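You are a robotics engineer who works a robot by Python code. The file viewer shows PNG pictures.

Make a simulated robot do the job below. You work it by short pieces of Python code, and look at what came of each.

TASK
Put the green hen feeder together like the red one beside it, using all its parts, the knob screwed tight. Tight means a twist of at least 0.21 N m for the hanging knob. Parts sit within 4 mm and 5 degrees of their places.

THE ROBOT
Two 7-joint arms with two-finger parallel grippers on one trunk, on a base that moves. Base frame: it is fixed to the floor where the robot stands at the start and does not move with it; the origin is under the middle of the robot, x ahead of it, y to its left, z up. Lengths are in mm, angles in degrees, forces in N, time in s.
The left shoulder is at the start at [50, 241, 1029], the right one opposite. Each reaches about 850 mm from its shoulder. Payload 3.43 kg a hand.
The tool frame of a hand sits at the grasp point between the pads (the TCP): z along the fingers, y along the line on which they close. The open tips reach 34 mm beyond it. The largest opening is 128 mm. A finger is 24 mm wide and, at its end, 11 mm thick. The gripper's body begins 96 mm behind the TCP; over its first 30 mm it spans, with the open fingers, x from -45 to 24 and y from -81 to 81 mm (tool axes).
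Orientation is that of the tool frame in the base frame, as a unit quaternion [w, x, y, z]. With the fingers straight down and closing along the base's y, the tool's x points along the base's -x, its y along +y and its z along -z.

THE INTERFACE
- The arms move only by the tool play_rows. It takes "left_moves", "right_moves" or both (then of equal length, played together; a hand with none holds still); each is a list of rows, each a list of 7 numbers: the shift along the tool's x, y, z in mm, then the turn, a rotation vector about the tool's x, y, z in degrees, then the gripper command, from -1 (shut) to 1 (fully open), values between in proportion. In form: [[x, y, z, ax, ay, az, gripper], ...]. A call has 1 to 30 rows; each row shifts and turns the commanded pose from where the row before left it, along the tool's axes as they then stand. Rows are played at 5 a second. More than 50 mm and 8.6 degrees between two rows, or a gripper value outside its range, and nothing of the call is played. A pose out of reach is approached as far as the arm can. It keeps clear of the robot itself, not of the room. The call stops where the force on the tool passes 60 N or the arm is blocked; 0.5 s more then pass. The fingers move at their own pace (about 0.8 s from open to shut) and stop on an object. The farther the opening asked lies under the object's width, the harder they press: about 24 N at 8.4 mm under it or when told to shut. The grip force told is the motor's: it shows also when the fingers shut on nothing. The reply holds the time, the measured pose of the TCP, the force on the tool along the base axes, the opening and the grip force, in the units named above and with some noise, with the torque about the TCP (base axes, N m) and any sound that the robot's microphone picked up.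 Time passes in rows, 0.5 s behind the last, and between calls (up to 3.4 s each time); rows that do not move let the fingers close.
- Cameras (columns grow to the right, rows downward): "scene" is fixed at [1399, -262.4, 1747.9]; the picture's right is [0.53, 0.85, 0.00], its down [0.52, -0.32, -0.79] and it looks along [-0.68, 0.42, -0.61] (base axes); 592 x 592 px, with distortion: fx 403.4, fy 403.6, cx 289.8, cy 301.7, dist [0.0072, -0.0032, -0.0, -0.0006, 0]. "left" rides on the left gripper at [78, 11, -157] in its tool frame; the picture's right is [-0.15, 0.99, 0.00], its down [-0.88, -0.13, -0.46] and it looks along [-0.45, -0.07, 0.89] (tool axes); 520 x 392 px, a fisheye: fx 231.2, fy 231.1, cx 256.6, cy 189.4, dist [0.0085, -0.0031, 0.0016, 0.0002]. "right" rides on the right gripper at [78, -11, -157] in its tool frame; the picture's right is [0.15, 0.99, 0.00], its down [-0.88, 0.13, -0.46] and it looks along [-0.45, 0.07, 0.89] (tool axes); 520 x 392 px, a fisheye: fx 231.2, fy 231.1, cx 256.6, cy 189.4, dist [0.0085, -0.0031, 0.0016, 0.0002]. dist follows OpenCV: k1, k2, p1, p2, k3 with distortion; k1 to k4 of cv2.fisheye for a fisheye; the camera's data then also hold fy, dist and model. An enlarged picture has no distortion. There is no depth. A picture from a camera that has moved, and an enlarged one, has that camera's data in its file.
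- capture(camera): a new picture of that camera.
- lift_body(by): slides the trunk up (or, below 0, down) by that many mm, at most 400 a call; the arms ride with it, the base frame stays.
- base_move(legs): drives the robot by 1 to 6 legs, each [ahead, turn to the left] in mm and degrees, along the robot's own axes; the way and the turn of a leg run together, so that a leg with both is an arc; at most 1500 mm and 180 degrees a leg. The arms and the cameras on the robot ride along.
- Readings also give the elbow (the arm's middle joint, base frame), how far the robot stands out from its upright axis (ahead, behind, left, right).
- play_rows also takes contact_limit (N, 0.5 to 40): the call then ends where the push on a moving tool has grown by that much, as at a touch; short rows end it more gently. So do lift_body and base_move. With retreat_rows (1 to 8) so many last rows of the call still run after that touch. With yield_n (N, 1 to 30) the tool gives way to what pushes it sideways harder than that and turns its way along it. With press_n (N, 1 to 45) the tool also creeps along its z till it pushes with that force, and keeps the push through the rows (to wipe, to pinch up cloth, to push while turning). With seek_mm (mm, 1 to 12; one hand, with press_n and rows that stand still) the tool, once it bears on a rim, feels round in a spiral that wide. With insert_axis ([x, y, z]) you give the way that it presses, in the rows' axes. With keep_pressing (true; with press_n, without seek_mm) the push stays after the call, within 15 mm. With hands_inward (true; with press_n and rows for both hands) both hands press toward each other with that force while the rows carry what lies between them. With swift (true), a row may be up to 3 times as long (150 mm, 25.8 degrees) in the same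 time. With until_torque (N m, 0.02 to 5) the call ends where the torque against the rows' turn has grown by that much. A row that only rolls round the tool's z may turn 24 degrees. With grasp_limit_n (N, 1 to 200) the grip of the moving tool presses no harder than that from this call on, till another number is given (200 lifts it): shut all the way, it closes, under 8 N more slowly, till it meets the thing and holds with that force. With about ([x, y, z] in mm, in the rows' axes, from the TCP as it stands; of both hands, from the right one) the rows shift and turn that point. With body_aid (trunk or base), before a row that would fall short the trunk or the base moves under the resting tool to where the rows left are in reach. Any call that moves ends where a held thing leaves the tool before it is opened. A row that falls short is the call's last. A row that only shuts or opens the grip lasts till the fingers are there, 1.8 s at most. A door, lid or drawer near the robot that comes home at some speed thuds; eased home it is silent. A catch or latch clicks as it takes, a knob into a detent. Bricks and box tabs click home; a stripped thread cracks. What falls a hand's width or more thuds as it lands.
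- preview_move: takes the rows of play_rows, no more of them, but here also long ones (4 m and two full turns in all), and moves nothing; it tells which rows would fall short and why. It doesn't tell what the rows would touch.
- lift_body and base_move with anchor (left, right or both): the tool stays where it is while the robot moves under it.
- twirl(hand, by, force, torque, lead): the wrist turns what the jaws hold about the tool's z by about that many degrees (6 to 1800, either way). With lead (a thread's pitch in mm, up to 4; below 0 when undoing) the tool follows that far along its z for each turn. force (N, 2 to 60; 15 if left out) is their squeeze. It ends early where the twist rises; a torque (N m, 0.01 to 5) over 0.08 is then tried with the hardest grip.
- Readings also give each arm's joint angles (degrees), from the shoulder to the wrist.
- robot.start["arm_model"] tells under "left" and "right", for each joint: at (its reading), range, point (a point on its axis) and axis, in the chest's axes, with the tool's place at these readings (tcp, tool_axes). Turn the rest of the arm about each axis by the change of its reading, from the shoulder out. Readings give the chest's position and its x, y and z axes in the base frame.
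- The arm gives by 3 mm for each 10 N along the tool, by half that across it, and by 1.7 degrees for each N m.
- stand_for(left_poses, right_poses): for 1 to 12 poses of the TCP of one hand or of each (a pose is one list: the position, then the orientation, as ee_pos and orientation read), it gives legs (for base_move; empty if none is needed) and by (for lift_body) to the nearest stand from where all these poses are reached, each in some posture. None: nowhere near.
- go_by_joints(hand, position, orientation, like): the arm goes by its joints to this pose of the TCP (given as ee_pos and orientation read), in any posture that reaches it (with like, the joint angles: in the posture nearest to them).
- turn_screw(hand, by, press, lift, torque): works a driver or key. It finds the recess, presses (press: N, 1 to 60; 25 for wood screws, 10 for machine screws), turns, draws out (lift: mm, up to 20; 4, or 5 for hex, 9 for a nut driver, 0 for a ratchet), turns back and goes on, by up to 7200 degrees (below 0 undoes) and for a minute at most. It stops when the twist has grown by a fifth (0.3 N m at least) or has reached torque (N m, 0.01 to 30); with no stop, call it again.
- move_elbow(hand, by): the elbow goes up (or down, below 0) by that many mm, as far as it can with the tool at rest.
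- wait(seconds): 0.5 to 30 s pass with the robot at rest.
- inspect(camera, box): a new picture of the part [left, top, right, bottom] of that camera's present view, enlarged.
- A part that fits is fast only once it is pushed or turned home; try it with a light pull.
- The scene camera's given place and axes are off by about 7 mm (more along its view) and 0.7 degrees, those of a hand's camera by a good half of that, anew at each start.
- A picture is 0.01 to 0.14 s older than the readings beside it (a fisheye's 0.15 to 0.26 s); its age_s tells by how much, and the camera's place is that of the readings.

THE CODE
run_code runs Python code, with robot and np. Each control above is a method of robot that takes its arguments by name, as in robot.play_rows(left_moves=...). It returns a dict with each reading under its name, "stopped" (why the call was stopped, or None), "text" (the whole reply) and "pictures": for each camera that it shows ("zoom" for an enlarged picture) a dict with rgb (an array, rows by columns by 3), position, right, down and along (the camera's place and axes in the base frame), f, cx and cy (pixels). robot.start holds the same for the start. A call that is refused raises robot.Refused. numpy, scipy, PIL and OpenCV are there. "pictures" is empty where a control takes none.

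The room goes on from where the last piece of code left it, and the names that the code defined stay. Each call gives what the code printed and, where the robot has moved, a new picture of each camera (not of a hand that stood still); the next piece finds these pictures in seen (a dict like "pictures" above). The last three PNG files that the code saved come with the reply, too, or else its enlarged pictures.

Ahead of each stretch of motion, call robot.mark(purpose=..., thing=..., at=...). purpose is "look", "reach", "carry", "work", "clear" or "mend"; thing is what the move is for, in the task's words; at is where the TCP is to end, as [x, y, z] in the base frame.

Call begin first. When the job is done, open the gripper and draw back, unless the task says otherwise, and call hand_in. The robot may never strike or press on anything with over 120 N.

Request:
begin()

```text
The code runs in /workdir/runs/start0.
t: 0.0
left_ee_pos: [270.2, 347.4, 1106.7]
left_orientation: [-0.001, 0.001, 1.0, 0.0]
left_contact_force: [0.1, 0.3, 0.7]
left_torque: [-0.02, 0.01, 0.02]
left_grip_width: 128.1
left_finger_force: 0.1
left_joint angles: [7.5, 123.9, 34.0, 106.2, -41.5, 113.1, -144.8]
left_elbow: [42.8, 492.2, 1210.3]
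right_ee_pos: [371.0, -13.6, 1111.0]
right_orientation: [0.0, 0.0, 1.0, 0.0]
right_contact_force: [-0.2, -0.1, -0.9]
right_torque: [-0.02, -0.01, -0.01]
right_grip_width: 128.1
right_finger_force: 0.0
right_joint angles: [125.1, 9.0, -75.6, 75.3, -58.4, 115.2, -102.0]
right_elbow: [300.2, -269.2, 1208.3]
trunk travel left (down, up): [-200.0, 201.0]
robot x, y, heading: [1.5, 1.3, -0.2]
stands out: [417.0, 280.0, 566.0, 337.0]
chest position: [0.3, -0.7, 1029.7]
chest axes: [[1.0, 0.0, 0.0], [0.0, 1.0, 0.0], [0.0, 0.0, 1.0]]
at 0 s; pictures: scene, right, left
```

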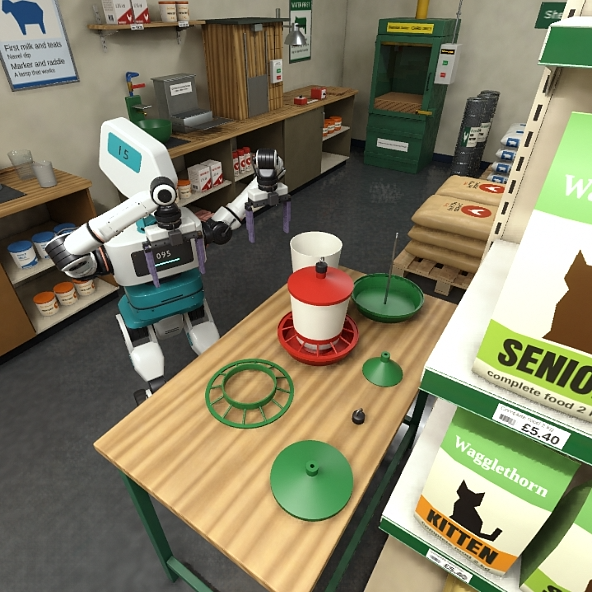

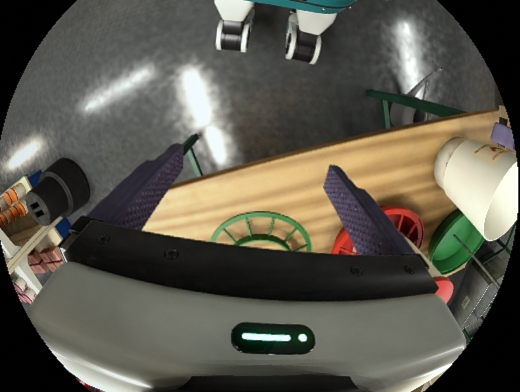

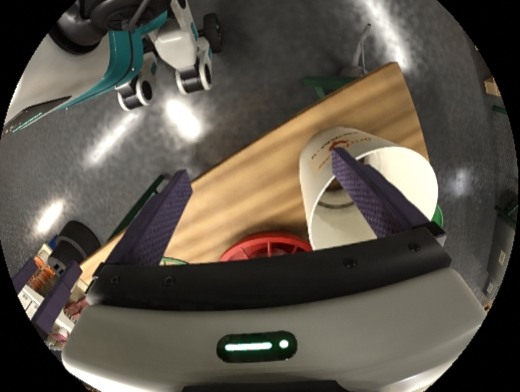

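```python
import numpy as np, cv2, json
from PIL import Image
S=robot.start
print(S.keys())
for k,v in S['pictures'].items():
    print(k,{a:(b if a!='rgb' else b.shape) for a,b in v.items()})
print(S['arm_model'])
r=robot.inspect(camera='scene',box=[265,220,435,390])
z=r['pictures']['zoom']; print({a:(b if a!='rgb' else b.shape) for a,b in z.items()})
Image.fromarray(z['rgb']).save('z1.png'); Z1=z
r=robot.inspect(camera='scene',box=[195,335,415,535])
z=r['pictures']['zoom']; print({a:(b if a!='rgb' else b.shape) for a,b in z.items()})
Image.fromarray(z['rgb']).save('z2.png'); Z2=z
```

```text
dict_keys(['stopped', 'text', 't', 'left_ee_pos', 'left_orientation', 'left_contact_force', 'left_torque', 'left_grip_width', 'left_finger_force', 'left_joint angles', 'left_elbow', 'right_ee_pos', 'right_orientation', 'right_contact_force', 'right_torque', 'right_grip_width', 'right_finger_force', 'right_joint angles', 'right_elbow', 'trunk travel left (down, up)', 'robot x, y, heading', 'stands out', 'chest position', 'chest axes', 'pictures', 'arm_model'])
scene {'position': array([1399. , -262.4, 1747.9]), 'right': array([0.5256, 0.8508, 0.    ]), 'down': array([ 0.517 , -0.3194, -0.7942]), 'along': array([-0.6757,  0.4174, -0.6077]), 'f': 403.4, 'cx': 289.8, 'cy': 301.7, 'fy': 403.6, 'dist': array([ 0.0072, -0.0032, -0.    , -0.0006,  0.    ]), 'model': 'radial', 'age_s': 0.081, 'rgb': (592, 592, 3)}
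right {'position': array([ 295.6,  -24.2, 1267.9]), 'right': array([-1.459e-01,  9.893e-01, -2.000e-04]), 'down': array([0.881 , 0.1299, 0.455 ]), 'along': array([ 0.4502,  0.0662, -0.8905]), 'f': 231.2, 'cx': 256.6, 'cy': 189.4, 'fy': 231.1, 'dist': array([ 0.0085, -0.0031,  0.0016,  0.0002]), 'model': 'fisheye', 'age_s': 0.245, 'rgb': (392, 520, 3)}
left {'position': array([ 193. ,  359.2, 1264.1]), 'right': array([ 0.1466,  0.9892, -0.001 ]), 'down': array([ 0.8808, -0.1301,  0.4553]), 'along': array([ 0.4502, -0.0676, -0.8904]), 'f': 231.2, 'cx': 256.6, 'cy': 189.4, 'fy': 231.1, 'dist': array([ 0.0085, -0.0031,  0.0016,  0.0002]), 'model': 'fisheye', 'age_s': 0.239, 'rgb': (392, 520, 3)}
{'left': {'at': [7.53, 123.89, 33.97, 106.19, -41.47, 113.06, -144.78], 'range': [[-66.0, 170.0], [-23.0, 147.0], [-147.0, 147.0], [2.0, 144.0], [-164.0, 164.0], [-115.0, 115.0], [-172.0, 172.0]], 'point': [[50.0, 176.7, 0.0], [50.0, 241.1, 0.0], [43.2, 318.3, 51.4], [42.6, 492.2, 182.7], [117.6, 455.5, 234.1], [270.9, 347.3, 314.1], [270.9, 347.3, 259.1]], 'axis': [[0.0, -1.0, 0.0], [0.9914, 0.0, 0.1311], [0.0731, -0.8301, -0.5528], [0.6441, 0.4625, -0.6093], [-0.7516, 0.5306, -0.3918], [0.5767, 0.817, 0.0], [-0.0001, 0.0, 1.0]], 'slides': [False, False, False, False, False, False, False], 'tcp': [270.9, 347.3, 78.1], 'tool_axes': [[-1.0, 0.0, -0.0001], [0.0, 1.0, 0.0], [0.0001, 0.0, -1.0]]}, 'right': {'at': [125.05, 9.05, -75.62, 75.3, -58.36, 115.16, -101.97], 'range': [[-66.0, 170.0], [-23.0, 147.0], [-147.0, 147.0], [2.0, 144.0], [-164.0, 164.0], [-115.0, 115.0], [-172.0, 172.0]], 'point': [[50.0, -176.8, 0.0], [50.0, -241.2, 0.0], [125.2, -255.8, 52.7], [300.3, -270.8, 181.6], [334.0, -193.7, 231.9], [372.3, -13.1, 318.7], [372.3, -13.1, 263.7]], 'axis': [[0.0, -1.0, 0.0], [0.5743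, 0.0, -0.8186], [0.8084, -0.1573, 0.5672], [-0.5883, -0.2452, 0.7706], [0.1879, 0.8854, 0.4252], [-0.9782, 0.2075, 0.0], [-0.0001, -0.0001, -1.0]], 'slides': [False, False, False, False, False, False, False], 'tcp': [372.3, -13.1, 82.7], 'tool_axes': [[-1.0, 0.0001, 0.0001], [0.0001, 1.0, -0.0001], [-0.0001, -0.0001, -1.0]]}}
{'position': array([1399. , -262.4, 1747.9]), 'right': array([0.5256, 0.8508, 0.    ]), 'down': array([ 0.517 , -0.3194, -0.7942]), 'along': array([-0.6757,  0.4174, -0.6077]), 'f': 1404.6, 'cx': 86.3, 'cy': 284.3, 'age_s': 0.081, 'rgb': (592, 592, 3)}
{'position': array([1399. , -262.4, 1747.9]), 'right': array([0.5256, 0.8508, 0.    ]), 'down': array([ 0.517 , -0.3194, -0.7942]), 'along': array([-0.6757,  0.4174, -0.6077]), 'f': 1086.0, 'cx': 255.0, 'cy': -62.1, 'age_s': 0.081, 'rgb': (592, 592, 3)}
at 0 s; pictures: z1.png, z2.png
```

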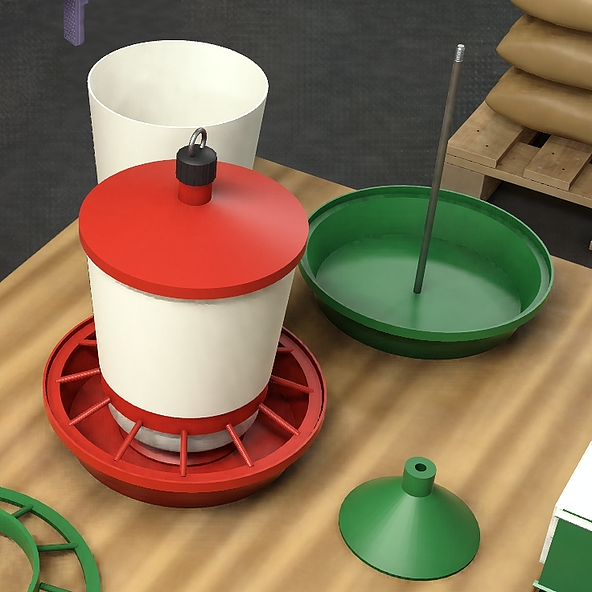

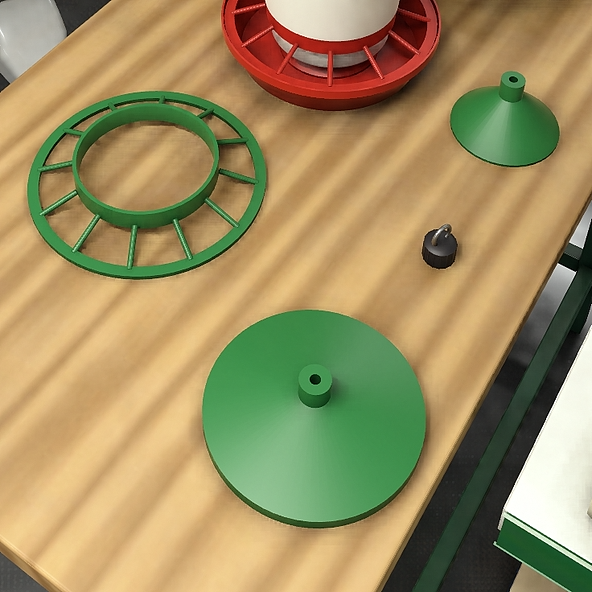

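```python
ZZ={}
def zoom(cam,box,name):
    r=robot.inspect(camera=cam,box=box)
    z=r['pictures']['zoom']; ZZ[name]=z
    Image.fromarray(z['rgb']).save(name+'.png')
    print(name,z['f'],z['cx'],z['cy'],z['rgb'].shape)
    return z
zoom('scene',[270,280,370,380],'red_low')
zoom('scene',[275,220,375,320],'red_top')
zoom('scene',[335,225,435,325],'pan')
```

```text
red_low 2387.8 117.1 128.6 (592, 592, 3)
red_top 2387.8 87.5 483.2 (592, 592, 3)
pan 2387.8 -267.6 454.0 (592, 592, 3)
at 0 s; pictures: red_low.png, red_top.png, pan.png
```

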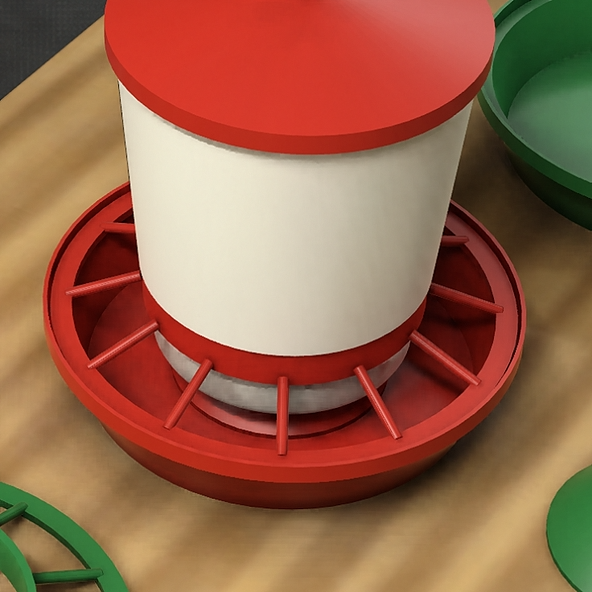

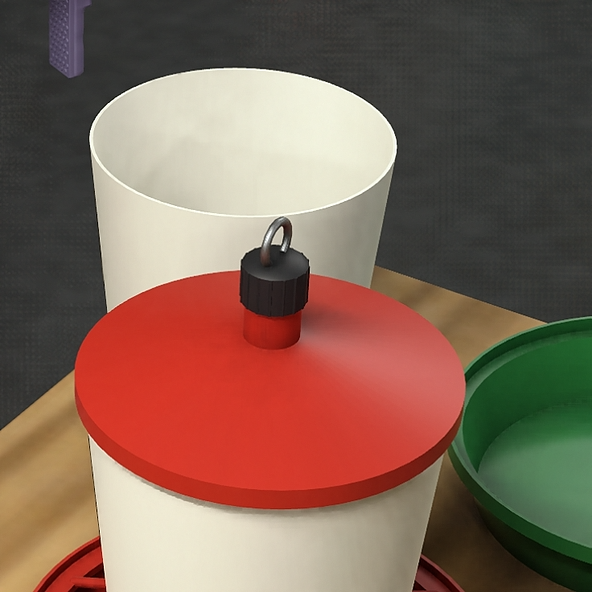

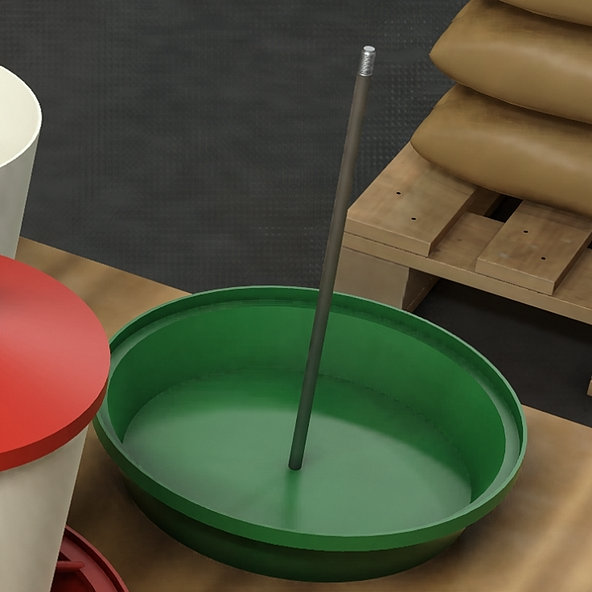

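```python
zoom('scene',[200,343,300,443],'ring')
zoom('scene',[325,340,425,440],'cone')
zoom('scene',[262,430,362,530],'lid')
```

```text
ring 2389.7 531.5 -244.2 (592, 592, 3)
cone 2387.8 -208.3 -226.3 (592, 592, 3)
lid 2389.7 164.5 -758.4 (592, 592, 3)
at 0 s; pictures: ring.png, cone.png, lid.png
```

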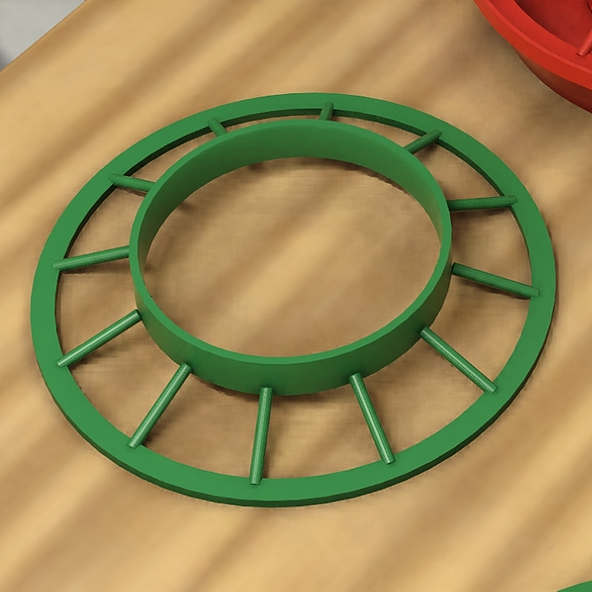

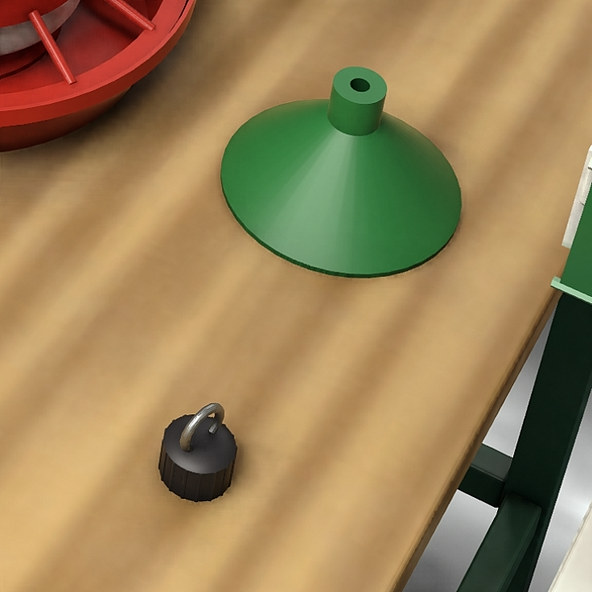

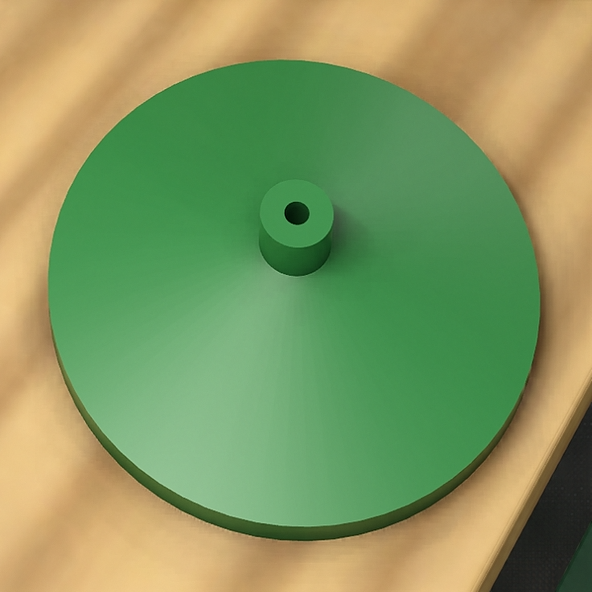

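```python
zoom('left',[280,105,460,265],'l_hop')
zoom('right',[400,110,520,280],'r_hop')
zoom('right',[190,170,440,290],'r_ring')
```

```text
l_hop 440.4 -44.9 273.5 (520, 520, 3)
r_hop 121.3 259.8 259.8 (520, 520, 3)
r_ring 366.0 115.8 168.6 (520, 520, 3)
at 0 s; pictures: l_hop.png, r_hop.png, r_ring.png
```

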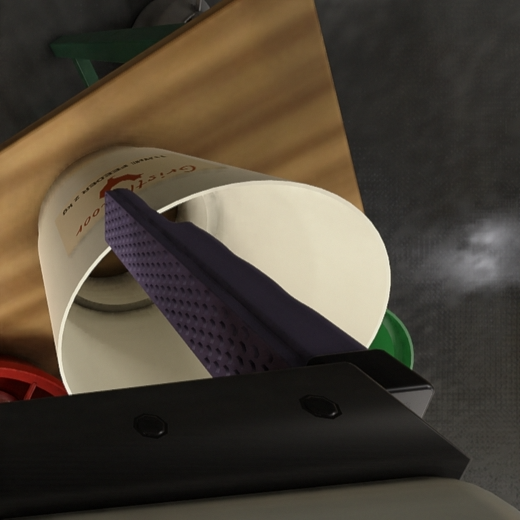

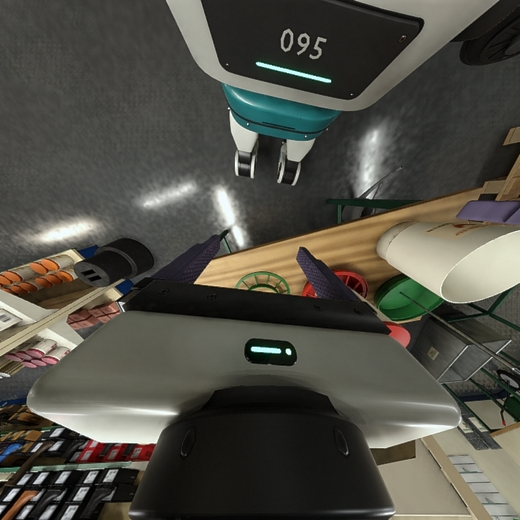

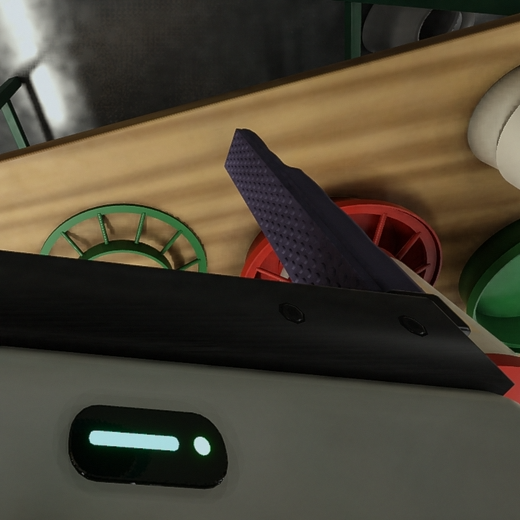

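```python
from scipy.optimize import least_squares
from scipy.spatial.transform import Rotation as Rot
def Rm(c): return np.array([c['right'],c['down'],c['along']])
def ray(c,u,v):
    fx=c['f']; fy=c.get('fy',fx)
    K=np.array([[fx,0,c['cx']],[0,fy,c['cy']],[0,0,1.]])
    m=c.get('model')
    p=np.array([[[u,v]]],float)
    if m=='fisheye':
        x=(u-c['cx'])/fx;y=(v-c['cy'])/fy
        td=np.hypot(x,y);k=c['dist'];t=td
        for _ in range(20):
            t=td/(1+k[0]*t**2+k[1]*t**4+k[2]*t**6+k[3]*t**8)
        d=np.array([np.sin(t)*x/max(td,1e-9),np.sin(t)*y/max(td,1e-9),np.cos(t)])
    elif m=='radial':
        q=cv2.undistortPoints(p,K,np.array(c['dist'],float))[0,0]; d=np.array([q[0],q[1],1.])
    else:
        d=np.array([(u-c['cx'])/fx,(v-c['cy'])/fy,1.])
    d=Rm(c).T@d
    return d/np.linalg.norm(d)
def proj(c,P):
    P=np.atleast_2d(np.array(P,float)); q=(P-c['position'])@Rm(c).T
    fx=c['f']; fy=c.get('fy',fx); m=c.get('model')
    if m=='fisheye':
        r=np.hypot(q[:,0],q[:,1]); t=np.arctan2(r,q[:,2]);k=c['dist']
        td=t*(1+k[0]*t**2+k[1]*t**4+k[2]*t**6+k[3]*t**8)
        x=q[:,0]/np.maximum(r,1e-9)*td;y=q[:,1]/np.maximum(r,1e-9)*td
    else:
        x=q[:,0]/q[:,2];y=q[:,1]/q[:,2]
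        if m=='radial':
            k1,k2,p1,p2,k3=c['dist'];r2=x*x+y*y;s=1+k1*r2+k2*r2**2+k3*r2**3
            x,y=x*s+2*p1*x*y+p2*(r2+2*x*x),y*s+p1*(r2+2*y*y)+2*p2*x*y
    return np.stack([x*fx+c['cx'],y*fy+c['cy']],1)
def onz(c,u,v,z):
    d=ray(c,u,v); return c['position']+d*(z-c['position'][2])/d[2]
def tri(obs):
    A=np.zeros((3,3));b=np.zeros(3)
    for c,u,v in obs:
        d=ray(c,u,v);M=np.eye(3)-np.outer(d,d);A+=M;b+=M@c['position']
    P=np.linalg.solve(A,b)
    return P,[float(np.linalg.norm(np.cross(P-c['position'],ray(c,u,v)))) for c,u,v in obs]
P0=S['pictures']; sc=P0['scene']
for z in [700,720,740,760,780,800]:
    print(z)
    for nm,c,pts in [('sc',sc,[(95,444),(200,357),(285,285)]),('L',P0['left'],[(193,182),(300,113),(394,62)]),('R',P0['right'],[(172,186),(300,153),(480,111)])]:
        print('  ',nm,[onz(c,u,v,z)[:2].round().tolist() for u,v in pts])
big=cv2.resize(sc['rgb'],None,fx=2,fy=2,interpolation=cv2.INTER_CUBIC)
Image.fromarray(big).save('sc2.png')
Image.fromarray(cv2.resize(P0['left']['rgb'],None,fx=2,fy=2,interpolation=cv2.INTER_CUBIC)).save('l2.png')
Image.fromarray(cv2.resize(P0['right']['rgb'],None,fx=2,fy=2,interpolation=cv2.INTER_CUBIC)).save('r2.png')
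```

```text
700
   sc [[517.0, -386.0], [343.0, 7.0], [117.0, 504.0]]
   L [[430.0, 146.0], [286.0, 452.0], [164.0, 722.0]]
   R [[607.0, -223.0], [461.0, 114.0], [174.0, 729.0]]
720
   sc [[533.0, -383.0], [363.0, 2.0], [141.0, 490.0]]
   L [[421.0, 153.0], [283.0, 449.0], [165.0, 709.0]]
   R [[596.0, -216.0], [455.0, 109.0], [178.0, 703.0]]
740
   sc [[550.0, -381.0], [384.0, -3.0], [166.0, 475.0]]
   L [[413.0, 161.0], [280.0, 445.0], [166.0, 697.0]]
   R [[585.0, -209.0], [449.0, 104.0], [182.0, 676.0]]
760
   sc [[567.0, -379.0], [404.0, -8.0], [190.0, 460.0]]
   L [[405.0, 168.0], [276.0, 442.0], [167.0, 684.0]]
   R [[574.0, -202.0], [444.0, 100.0], [187.0, 650.0]]
780
   sc [[584.0, -376.0], [424.0, -13.0], [215.0, 446.0]]
   L [[396.0, 176.0], [273.0, 439.0], [168.0, 671.0]]
   R [[563.0, -195.0], [438.0, 95.0], [191.0, 623.0]]
800
   sc [[601.0, -374.0], [444.0, -18.0], [239.0, 431.0]]
   L [[388.0, 184.0], [270.0, 436.0], [169.0, 658.0]]
   R [[552.0, -188.0], [432.0, 90.0], [195.0, 596.0]]
at 0 s; pictures: sc2.png, l2.png, r2.png
```

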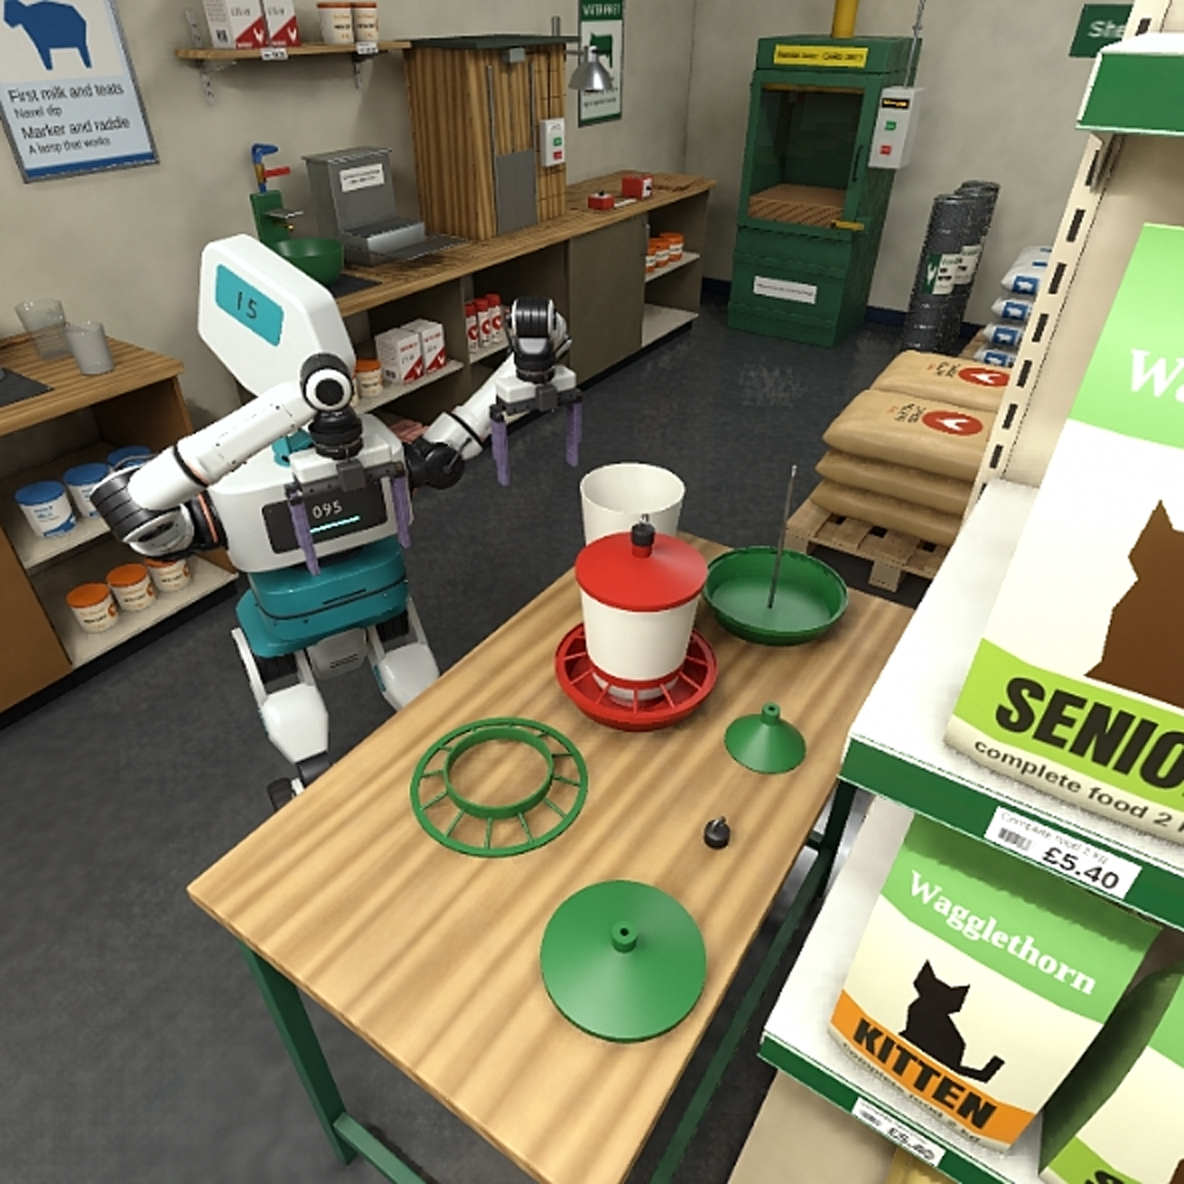

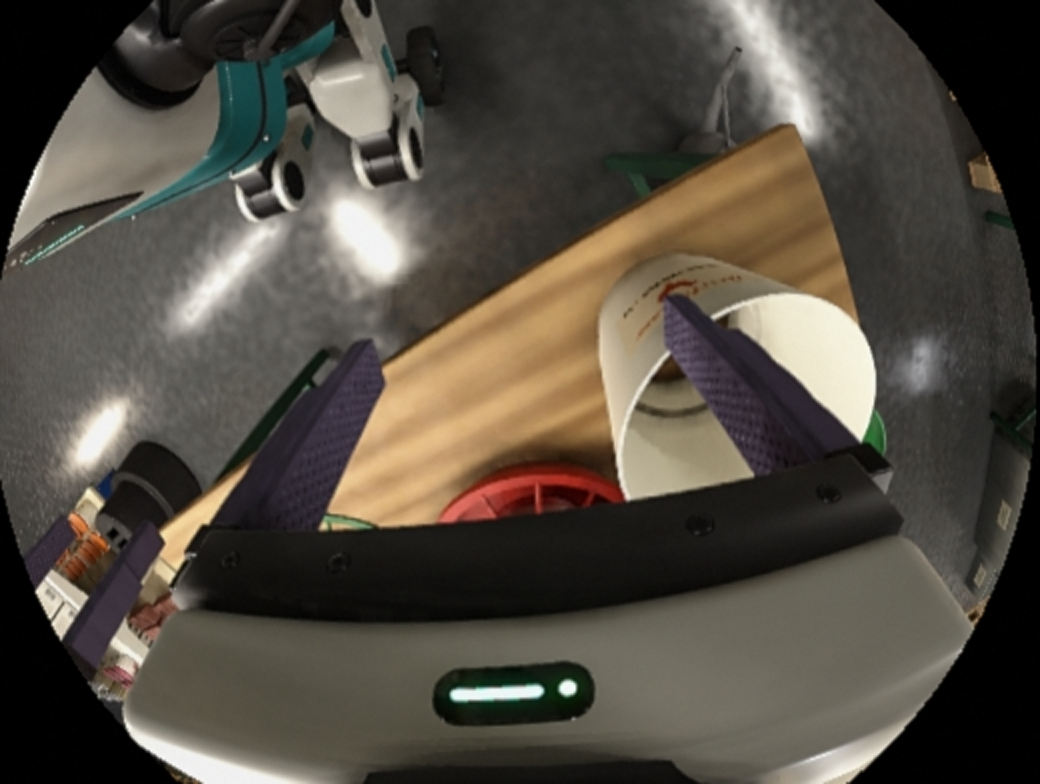

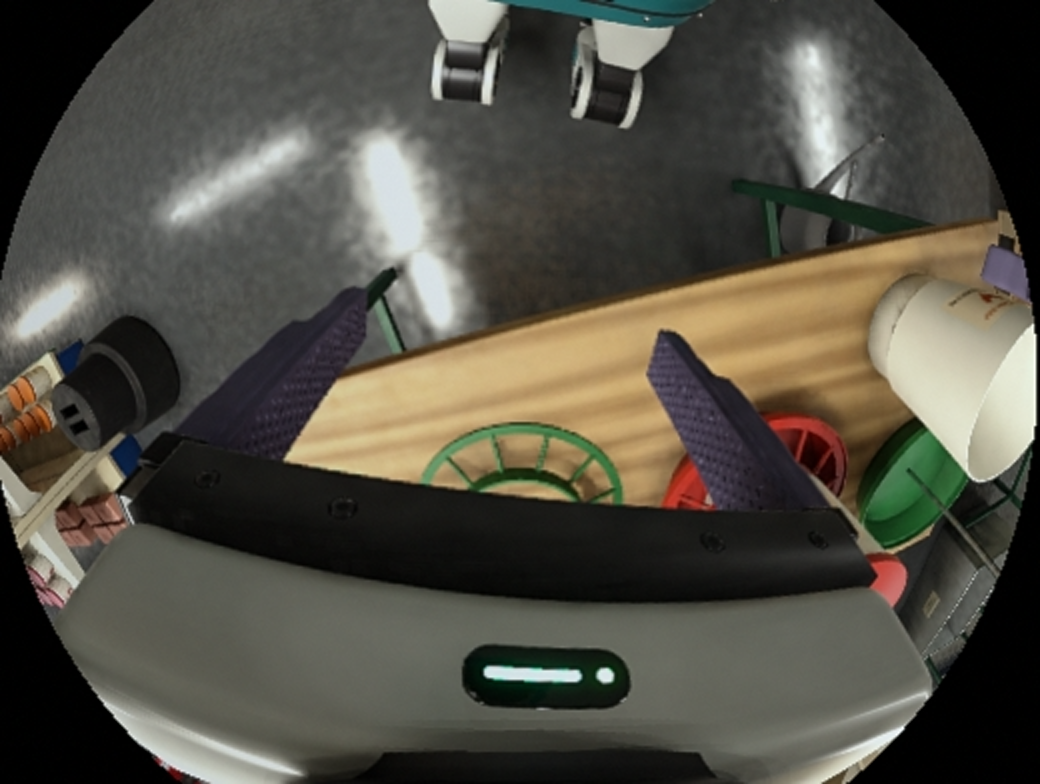

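```python
zoom('right',[420,200,505,290],'r_pan')
zoom('scene',[130,195,230,295],'s_rh')
zoom('scene',[220,155,320,255],'s_lh')
```

```text
r_pan 248.9 -13.9 -13.9 (520, 520, 3)
s_rh 2389.7 945.3 631.3 (592, 592, 3)
s_lh 2387.8 412.9 867.7 (592, 592, 3)
at 0 s; pictures: r_pan.png, s_rh.png, s_lh.png
```

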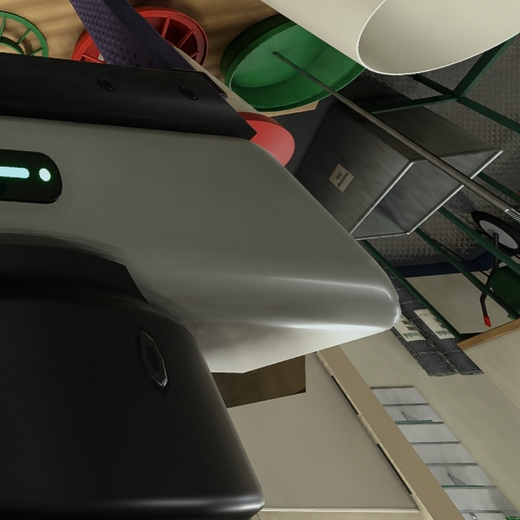

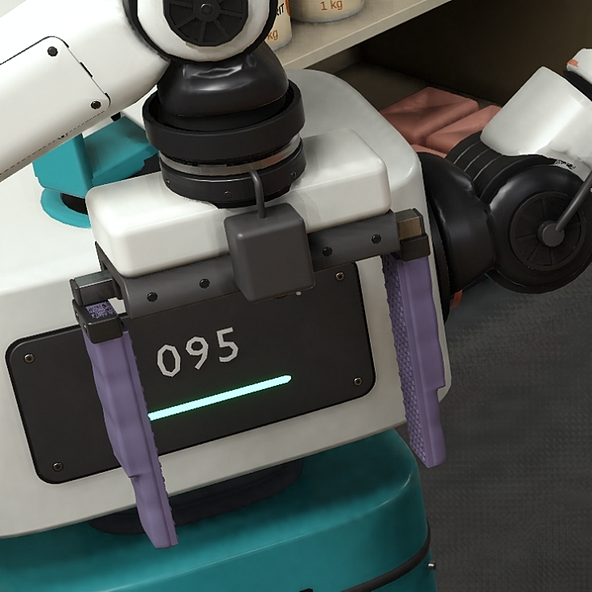

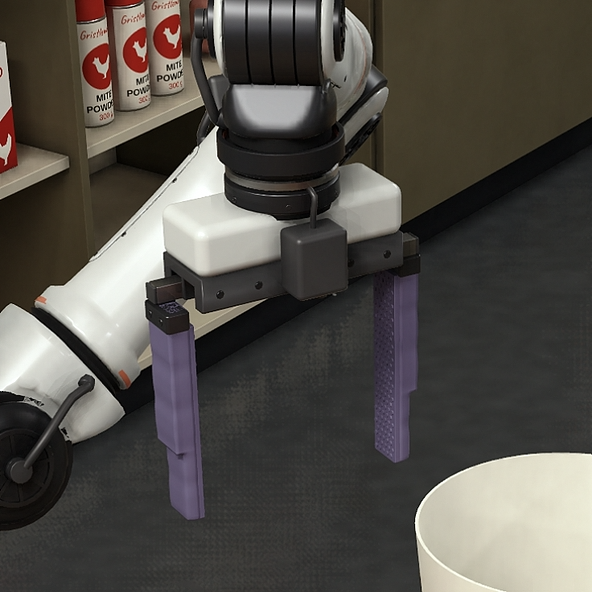

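```python
def Rq(q): return Rot.from_quat([q[1],q[2],q[3],q[0]]).as_matrix()
def finger_pts(pos,q,w):
    R=Rq(q);out=[]
    for s in (-1,1):
        for x,y in [(-12,w/2),(12,w/2),(12,w/2+11),(-12,w/2+11)]:
            out.append(np.array(pos)+R@np.array([x,s*y,34]))
    return np.array(out)
def overlay(c,polys,name,crop=None,scale=1,closed=True):
    im=c['rgb'].copy()
    off=np.zeros(2)
    if crop is not None:
        im=im[crop[1]:crop[3],crop[0]:crop[2]]; off=np.array(crop[:2],float)
    im=cv2.resize(im,None,fx=scale,fy=scale,interpolation=cv2.INTER_CUBIC)
    cols=[(255,255,0),(0,255,255),(255,0,255),(255,128,0),(0,0,255),(255,0,0)]
    for i,P in enumerate(polys):
        uv=(proj(c,P)-off+0.5)*scale-0.5
        if len(uv)==1: cv2.circle(im,tuple(np.round(uv[0]*16).astype(int).tolist()),32,cols[i%6],-1,cv2.LINE_AA,4)
        else: cv2.polylines(im,[np.round(uv*16).astype(np.int32)],closed,cols[i%6],1,cv2.LINE_AA,4)
    if name: Image.fromarray(im).save(name)
    return im
fr=finger_pts(S['right_ee_pos'],S['right_orientation'],128.1); fl=finger_pts(S['left_ee_pos'],S['left_orientation'],128.1)
print(proj(ZZ['s_rh'],fr).round(1)); print(proj(ZZ['s_lh'],fl).round(1))
overlay(ZZ['s_rh'],[fr[:4],fr[4:]],'o1.png',crop=[120,400,470,580],scale=3)
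overlay(ZZ['s_lh'],[fl[:4],fl[4:]],'o2.png',crop=[120,400,470,580],scale=3)
a=overlay(P0['left'],[fl[:4],fl[4:]],None,crop=[150,110,400,230],scale=4)
b=overlay(P0['right'],[fr[:4],fr[4:]],None,crop=[150,110,400,230],scale=4)
Image.fromarray(np.vstack([a,b])).save('o3.png')
```

```text
[[176.5 526.3]
 [161.6 502.8]
 [139.7 509.4]
 [154.3 533.1]
 [422.7 451.1]
 [405.3 429.5]
 [425.2 423.5]
 [442.9 444.9]]
[[202.4 498.2]
 [183.5 481.4]
 [166.8 486. ]
 [185.6 503. ]
 [390.3 444.5]
 [370.1 428.8]
 [385.4 424.5]
 [405.8 440.1]]
at 0 s; pictures: o1.png, o2.png, o3.png
```

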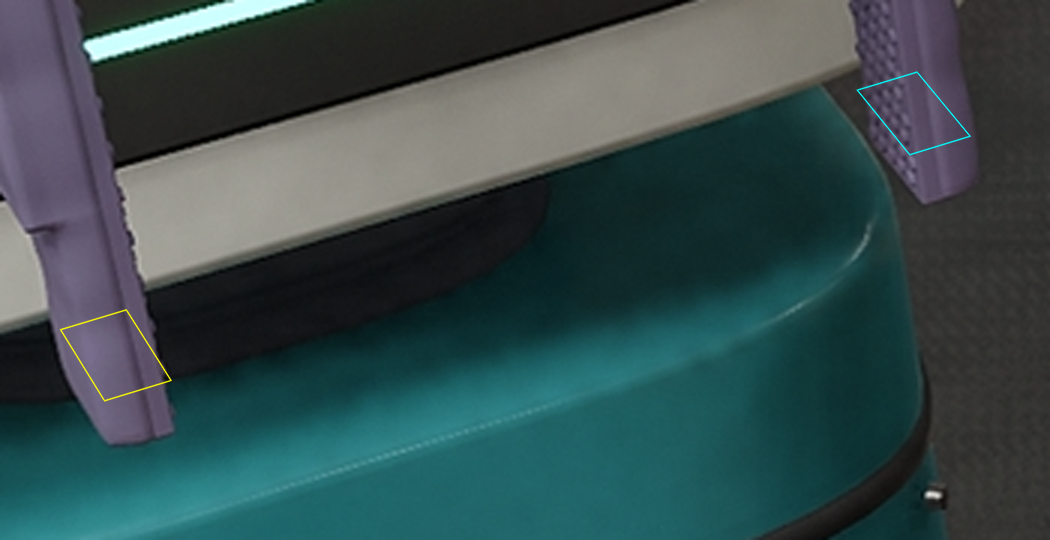

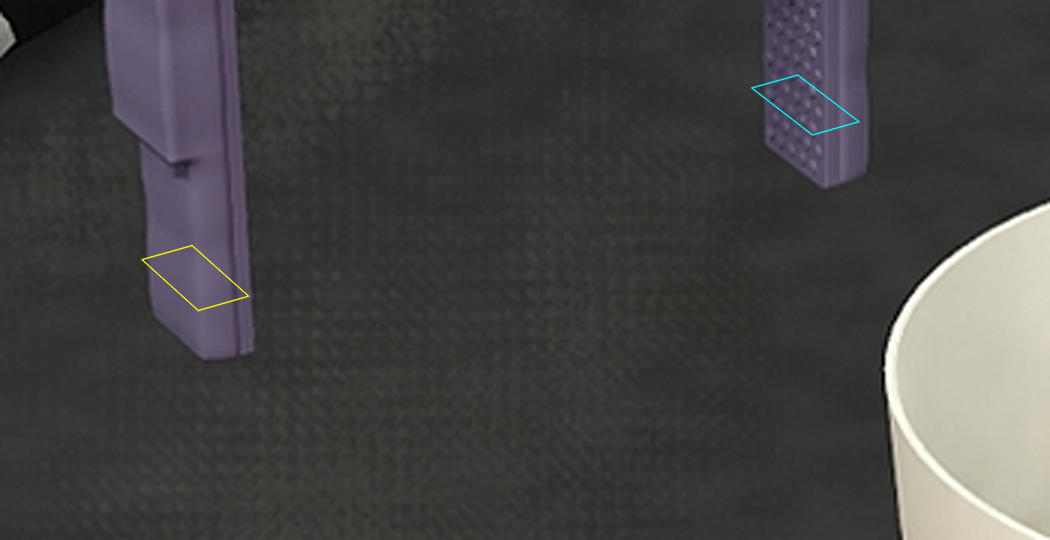

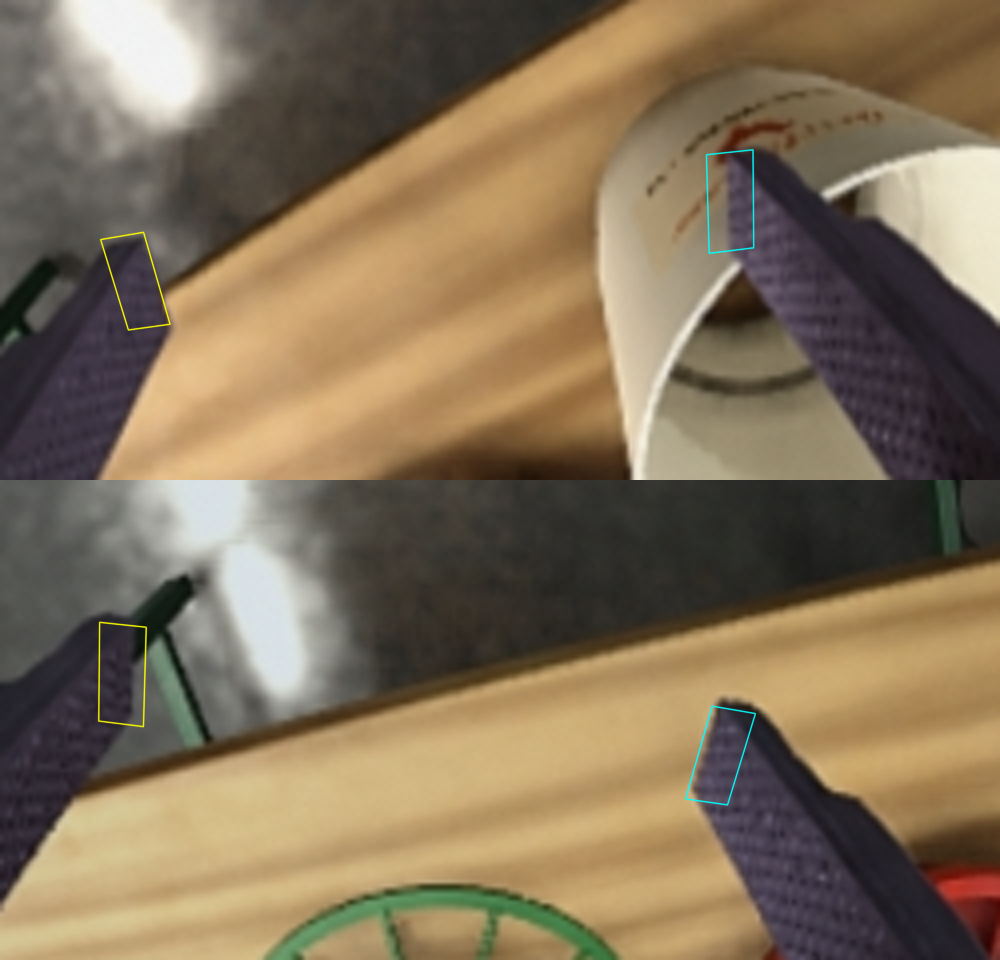

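```python
from scipy.ndimage import map_coordinates, gaussian_filter
CAL={'scene':np.zeros(6),'left':np.zeros(6),'right':np.zeros(6)}
def cc(c,name,cal=None):
    p=CAL[name] if cal is None else cal
    d=dict(c); R=Rm(c)
    # orthonormalise
    U,_,Vt=np.linalg.svd(R);R=U@Vt
    d['position']=c['position']+R.T@p[3:]
    R2=Rot.from_rotvec(np.radians(p[:3])).as_matrix()@R
    d['right'],d['down'],d['along']=R2
    return d
fr=finger_pts(S['right_ee_pos'],S['right_orientation'],130.5); fl=finger_pts(S['left_ee_pos'],S['left_orientation'],130.5)
PO=[('scene',ZZ['s_rh'],fr[0],(177.3,544)),('scene',ZZ['s_rh'],fr[4],(428.3,467.7)),('scene',ZZ['s_lh'],fl[0],(204.7,516.7)),('scene',ZZ['s_lh'],fl[4],(395.3,462.7))]
def res(p):
    r=[(proj(cc(c,n,p),P)[0]-uv)/2 for n,c,P,uv in PO]
    return np.concatenate(r+[p[:3]/0.45,p[3:]/[4,4,6]])
o=least_squares(res,np.zeros(6));print(o.x.round(2),o.fun.round(1));CAL['scene']=o.x
def circ(x,y,z,r,a0=0,a1=360,n=90):
    t=np.radians(np.linspace(a0,a1,n));return np.stack([x+r*np.cos(t),y+r*np.sin(t),z+0*t],1)
def fitc(c,pts,z):
    P=np.array([onz(c,u,v,z) for u,v in pts])[:,:2]
    o=least_squares(lambda p:np.linalg.norm(P-p[:2],axis=1)-p[2],[*P.mean(0),50])
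    return o.x.round(1),o.fun.round(1)
sZ=lambda n:cc(ZZ[n],'scene')
print('rod base',tri([(sZ('pan'),294.5,466),(ZZ['r_pan'],275,52)]))
print('ring',fitc(sZ('ring'),[(30,315),(310,93),(556,275),(280,501),(100,170),(480,148),(110,447),(470,438)],834))
print('lid',fitc(sZ('lid'),[(48,280),(285,59),(541,295),(300,526),(120,120),(465,128),(480,445),(110,440)],845))
print('cone',fitc(sZ('cone'),[(221,172),(461,205),(355,275),(260,110),(430,255),(260,240)],832))
print('knob',onz(sZ('cone'),198,472,830))
print('pan',onz(sZ('pan'),294.5,466,833))
for z in [870,880,890]:print('panrim',z,fitc(sZ('pan'),[(270,286),(526,440),(340,536),(130,322),(440,325),(130,460),(480,508)],z))
for z in [1020,1040,1060]:print('hopper',z,fitc(sZ('red_top'),[(90,138),(230,68),(397,148),(250,216),(130,190),(350,93),(135,88),(360,192)],z),fitc(ZZ['l_hop'],[(58,350),(272,181),(390,280),(100,254),(170,201),(350,205),(365,345)],z))
```

```text
[-0.39  0.06  0.11 -0.1  -1.01  0.02] [ 0.1  0.   0.   0.  -0.3  0.   0.1 -0.2 -0.9  0.1  0.2 -0.  -0.3  0. ]
rod base (array([575.53355987, 655.56153221, 848.38557624]), [0.22948404351239196, 0.22948404351212975])
ring (array([669.8,  50.1, 127.9]), array([ 0.7,  0.5,  0.8,  0.4,  0.9, -2.1, -2.3,  1.1]))
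lid (array([987.7,  51.7,  97.8]), array([ 0. , -0.6,  0.5,  0.6, -0.3,  0.9, -1.5,  0.4]))
cone (array([813.2, 432.9,  61.7]), array([-0.7, -0.1,  0.8,  0.5, -0.4, -0. ]))
knob [914.16069568 256.22941407 830.        ]
pan [561.69020694 670.92297308 833.        ]
panrim 870 (array([549.7, 685.7, 134.3]), array([-0.6, -1.2, -0.1,  0.1,  1.1,  0. ,  0.7]))
panrim 880 (array([559.4, 674.9, 132.7]), array([-0.6, -1.2, -0.1,  0.1,  1.1,  0. ,  0.7]))
panrim 890 (array([569. , 664.2, 131.2]), array([-0.6, -1.2, -0.1,  0.1,  1. ,  0. ,  0.7]))
hopper 1020 (array([321.4, 515. ,  95.2]), array([ 0.3,  0.3,  1.1, -0.7,  0.7, -0.5, -0.7, -0.6])) (array([387. , 506.6, 104.8]), array([ 0.2, -0.8,  1.5, -0.3,  0.7, -0.4, -0.9]))
hopper 1040 (array([351. , 493.7,  92.6]), array([ 0.3,  0.3,  1.1, -0.6,  0.6, -0.5, -0.7, -0.6])) (array([371.1, 494.5,  96.2]), array([ 0.2, -0.7,  1.4, -0.3,  0.7, -0.3, -0.9]))
hopper 1060 (array([380.5, 472.3,  90. ]), array([ 0.3,  0.3,  1.1, -0.6,  0.6, -0.5, -0.7, -0.6])) (array([355.2, 482.4,  87.6]), array([ 0.2, -0.6,  1.3, -0.3,  0.6, -0.3, -0.8]))
at 0 s; pictures: none, as the robot has not moved
```

```python
def edges(c,P,hw=5,sig=0.8,minG=6,pol=None):
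    """P: 3D polyline; search colour edge along the normal"""
    im=gaussian_filter(c['rgb'].astype(float),(sig,sig,0))
    uv=proj(c,P); t=np.gradient(uv,axis=0); t/=np.linalg.norm(t,axis=1)[:,None]; n=np.stack([t[:,1],-t[:,0]],1)
    s=np.arange(-hw,hw+.01,0.25);out=[]
    H,W=im.shape[:2]
    for p,nn in zip(uv,n):
        q=p+s[:,None]*nn
        if q.min()<1 or q[:,0].max()>W-2 or q[:,1].max()>H-2: continue
        v=np.stack([map_coordinates(im[...,k],[q[:,1],q[:,0]],order=3,prefilter=False) for k in range(3)],1)
        if pol is None: g=np.linalg.norm(np.gradient(v,axis=0),axis=1)*4
        else: g=np.abs(np.gradient(v@np.array(pol,float)))*4
        i=g.argmax()
        if g[i]>minG and 0<i<len(s)-1: out.append(q[i])
    return np.array(out)
def showpts(c,ptsl,name=None,crop=None,scale=1):
    im=c['rgb'].copy();off=np.zeros(2)
    if crop is not None: im=im[crop[1]:crop[3],crop[0]:crop[2]]; off=np.array(crop[:2],float)
    im=cv2.resize(im,None,fx=scale,fy=scale,interpolation=cv2.INTER_CUBIC)
    cols=[(255,255,0),(0,255,255),(255,0,255),(255,128,0),(0,0,255),(255,0,0)]
    for i,pts in enumerate(ptsl):
        for p in pts:
            cv2.circle(im,tuple(np.round(((p-off+.5)*scale-.5)*16).astype(int).tolist()),20,cols[i%6],-1,cv2.LINE_AA,4)
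    if name: Image.fromarray(im).save(name)
    return im
print('ring',fitc(sZ('ring'),[(30,315),(310,93),(556,275),(100,170),(480,148)],847))
print('panrim',fitc(sZ('pan'),[(270,286),(526,440),(340,536),(130,322),(440,325),(130,460),(480,508)],897))
print('redrim',fitc(sZ('red_low'),[(43,300),(526,315),(290,466),(110,192),(470,213),(110,410),(470,408)],897))
print('hopper',fitc(sZ('red_top'),[(90,138),(230,68),(397,148),(250,216),(130,190),(350,93),(135,88),(360,192)],1050))
print('redlid',fitc(sZ('red_top'),[(75,380),(466,388),(275,491),(200,275),(360,285),(130,455),(420,455)],1080))
zoom('right',[200,195,325,260],'r_ring2')
zoom('left',[210,215,320,270],'l_red')
zoom('right',[325,195,430,260],'r_red')
```

```text
ring (array([680.5,  44.7, 126.6]), array([-0.5,  0.8,  0.9,  0.4, -1.5]))
panrim (array([575.8, 656.6, 130.1]), array([-0.6, -1.2, -0.1,  0.1,  1. ,  0. ,  0.7]))
redrim (array([610.9, 328.4, 129.7]), array([ 0.2,  1.2,  0.9, -0.8,  0.5,  0.3, -2.3]))
hopper (array([365.7, 483. ,  91.3]), array([ 0.3,  0.3,  1.1, -0.6,  0.6, -0.5, -0.7, -0.6]))
redlid (array([613.6, 326.5,  96.6]), array([-0.5,  0.3, -0.1, -0.4,  0.5,  1. , -0.7]))
r_ring2 908.4 234.2 101.3 (520, 520, 3)
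l_red 1027.7 218.5 11.0 (520, 520, 3)
r_red 787.1 -240.2 95.2 (520, 520, 3)
at 0 s; pictures: r_ring2.png, l_red.png, r_red.png
```

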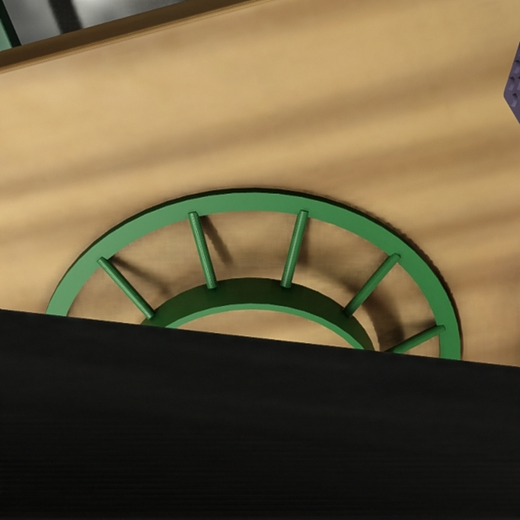

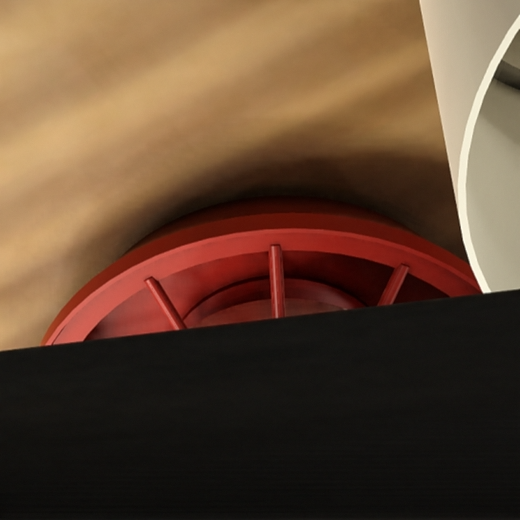

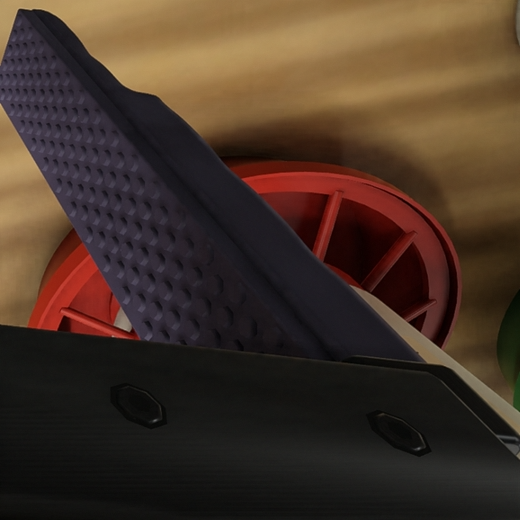

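```python
sp_s=[(328,105),(437,133),(515,200),(538,292),(494,389),(390,460),(255,482),(133,444),(60,363),(55,265),(112,177),(212,120)]
sp_r=[(101,260),(193,214),(304,212),(397,256),(443,327)]
for nm,c,pts in [('s',sZ('ring'),sp_s),('r',ZZ['r_ring2'],sp_r)]:
    P=np.array([onz(c,u,v,849) for u,v in pts]);print(nm,P[:,:2].round().tolist(),np.degrees(np.arctan2(P[:,1]-44.7,P[:,0]-680.5)).round())
zoom('left',[325,138,365,178],'l_f1');zoom('left',[165,160,205,200],'l_f0');zoom('right',[312,155,352,195],'r_f1');zoom('right',[158,135,198,175],'r_f0')
ims=[overlay(ZZ[k],[f[:4],f[4:]],None) for k,f in [('l_f0',fl),('l_f1',fl),('r_f0',fr),('r_f1',fr)]]
Image.fromarray(np.vstack([np.hstack(ims[:2]),np.hstack(ims[2:])])).save('o1.png')
```

```text
s [[586.0, 113.0], [633.0, 152.0], [694.0, 162.0], [750.0, 141.0], [788.0, 94.0], [797.0, 34.0], [776.0, -23.0], [729.0, -61.0], [669.0, -72.0], [613.0, -51.0], [574.0, -4.0], [564.0, 57.0]] [ 144.  114.   84.   54.   24.   -5.  -35.  -65.  -96. -126. -156.  174.]
r [[619.0, -53.0], [580.0, -5.0], [570.0, 55.0], [591.0, 113.0], [638.0, 151.0]] [-122. -154.  175.  143.  112.]
l_f1 1939.8 -535.3 545.8 (520, 520, 3)
l_f0 1939.8 887.6 343.8 (520, 520, 3)
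r_f1 1939.8 -404.2 389.3 (520, 520, 3)
r_f0 1939.8 960.2 569.1 (520, 520, 3)
at 0 s; pictures: r_f1.png, r_f0.png, o1.png
```

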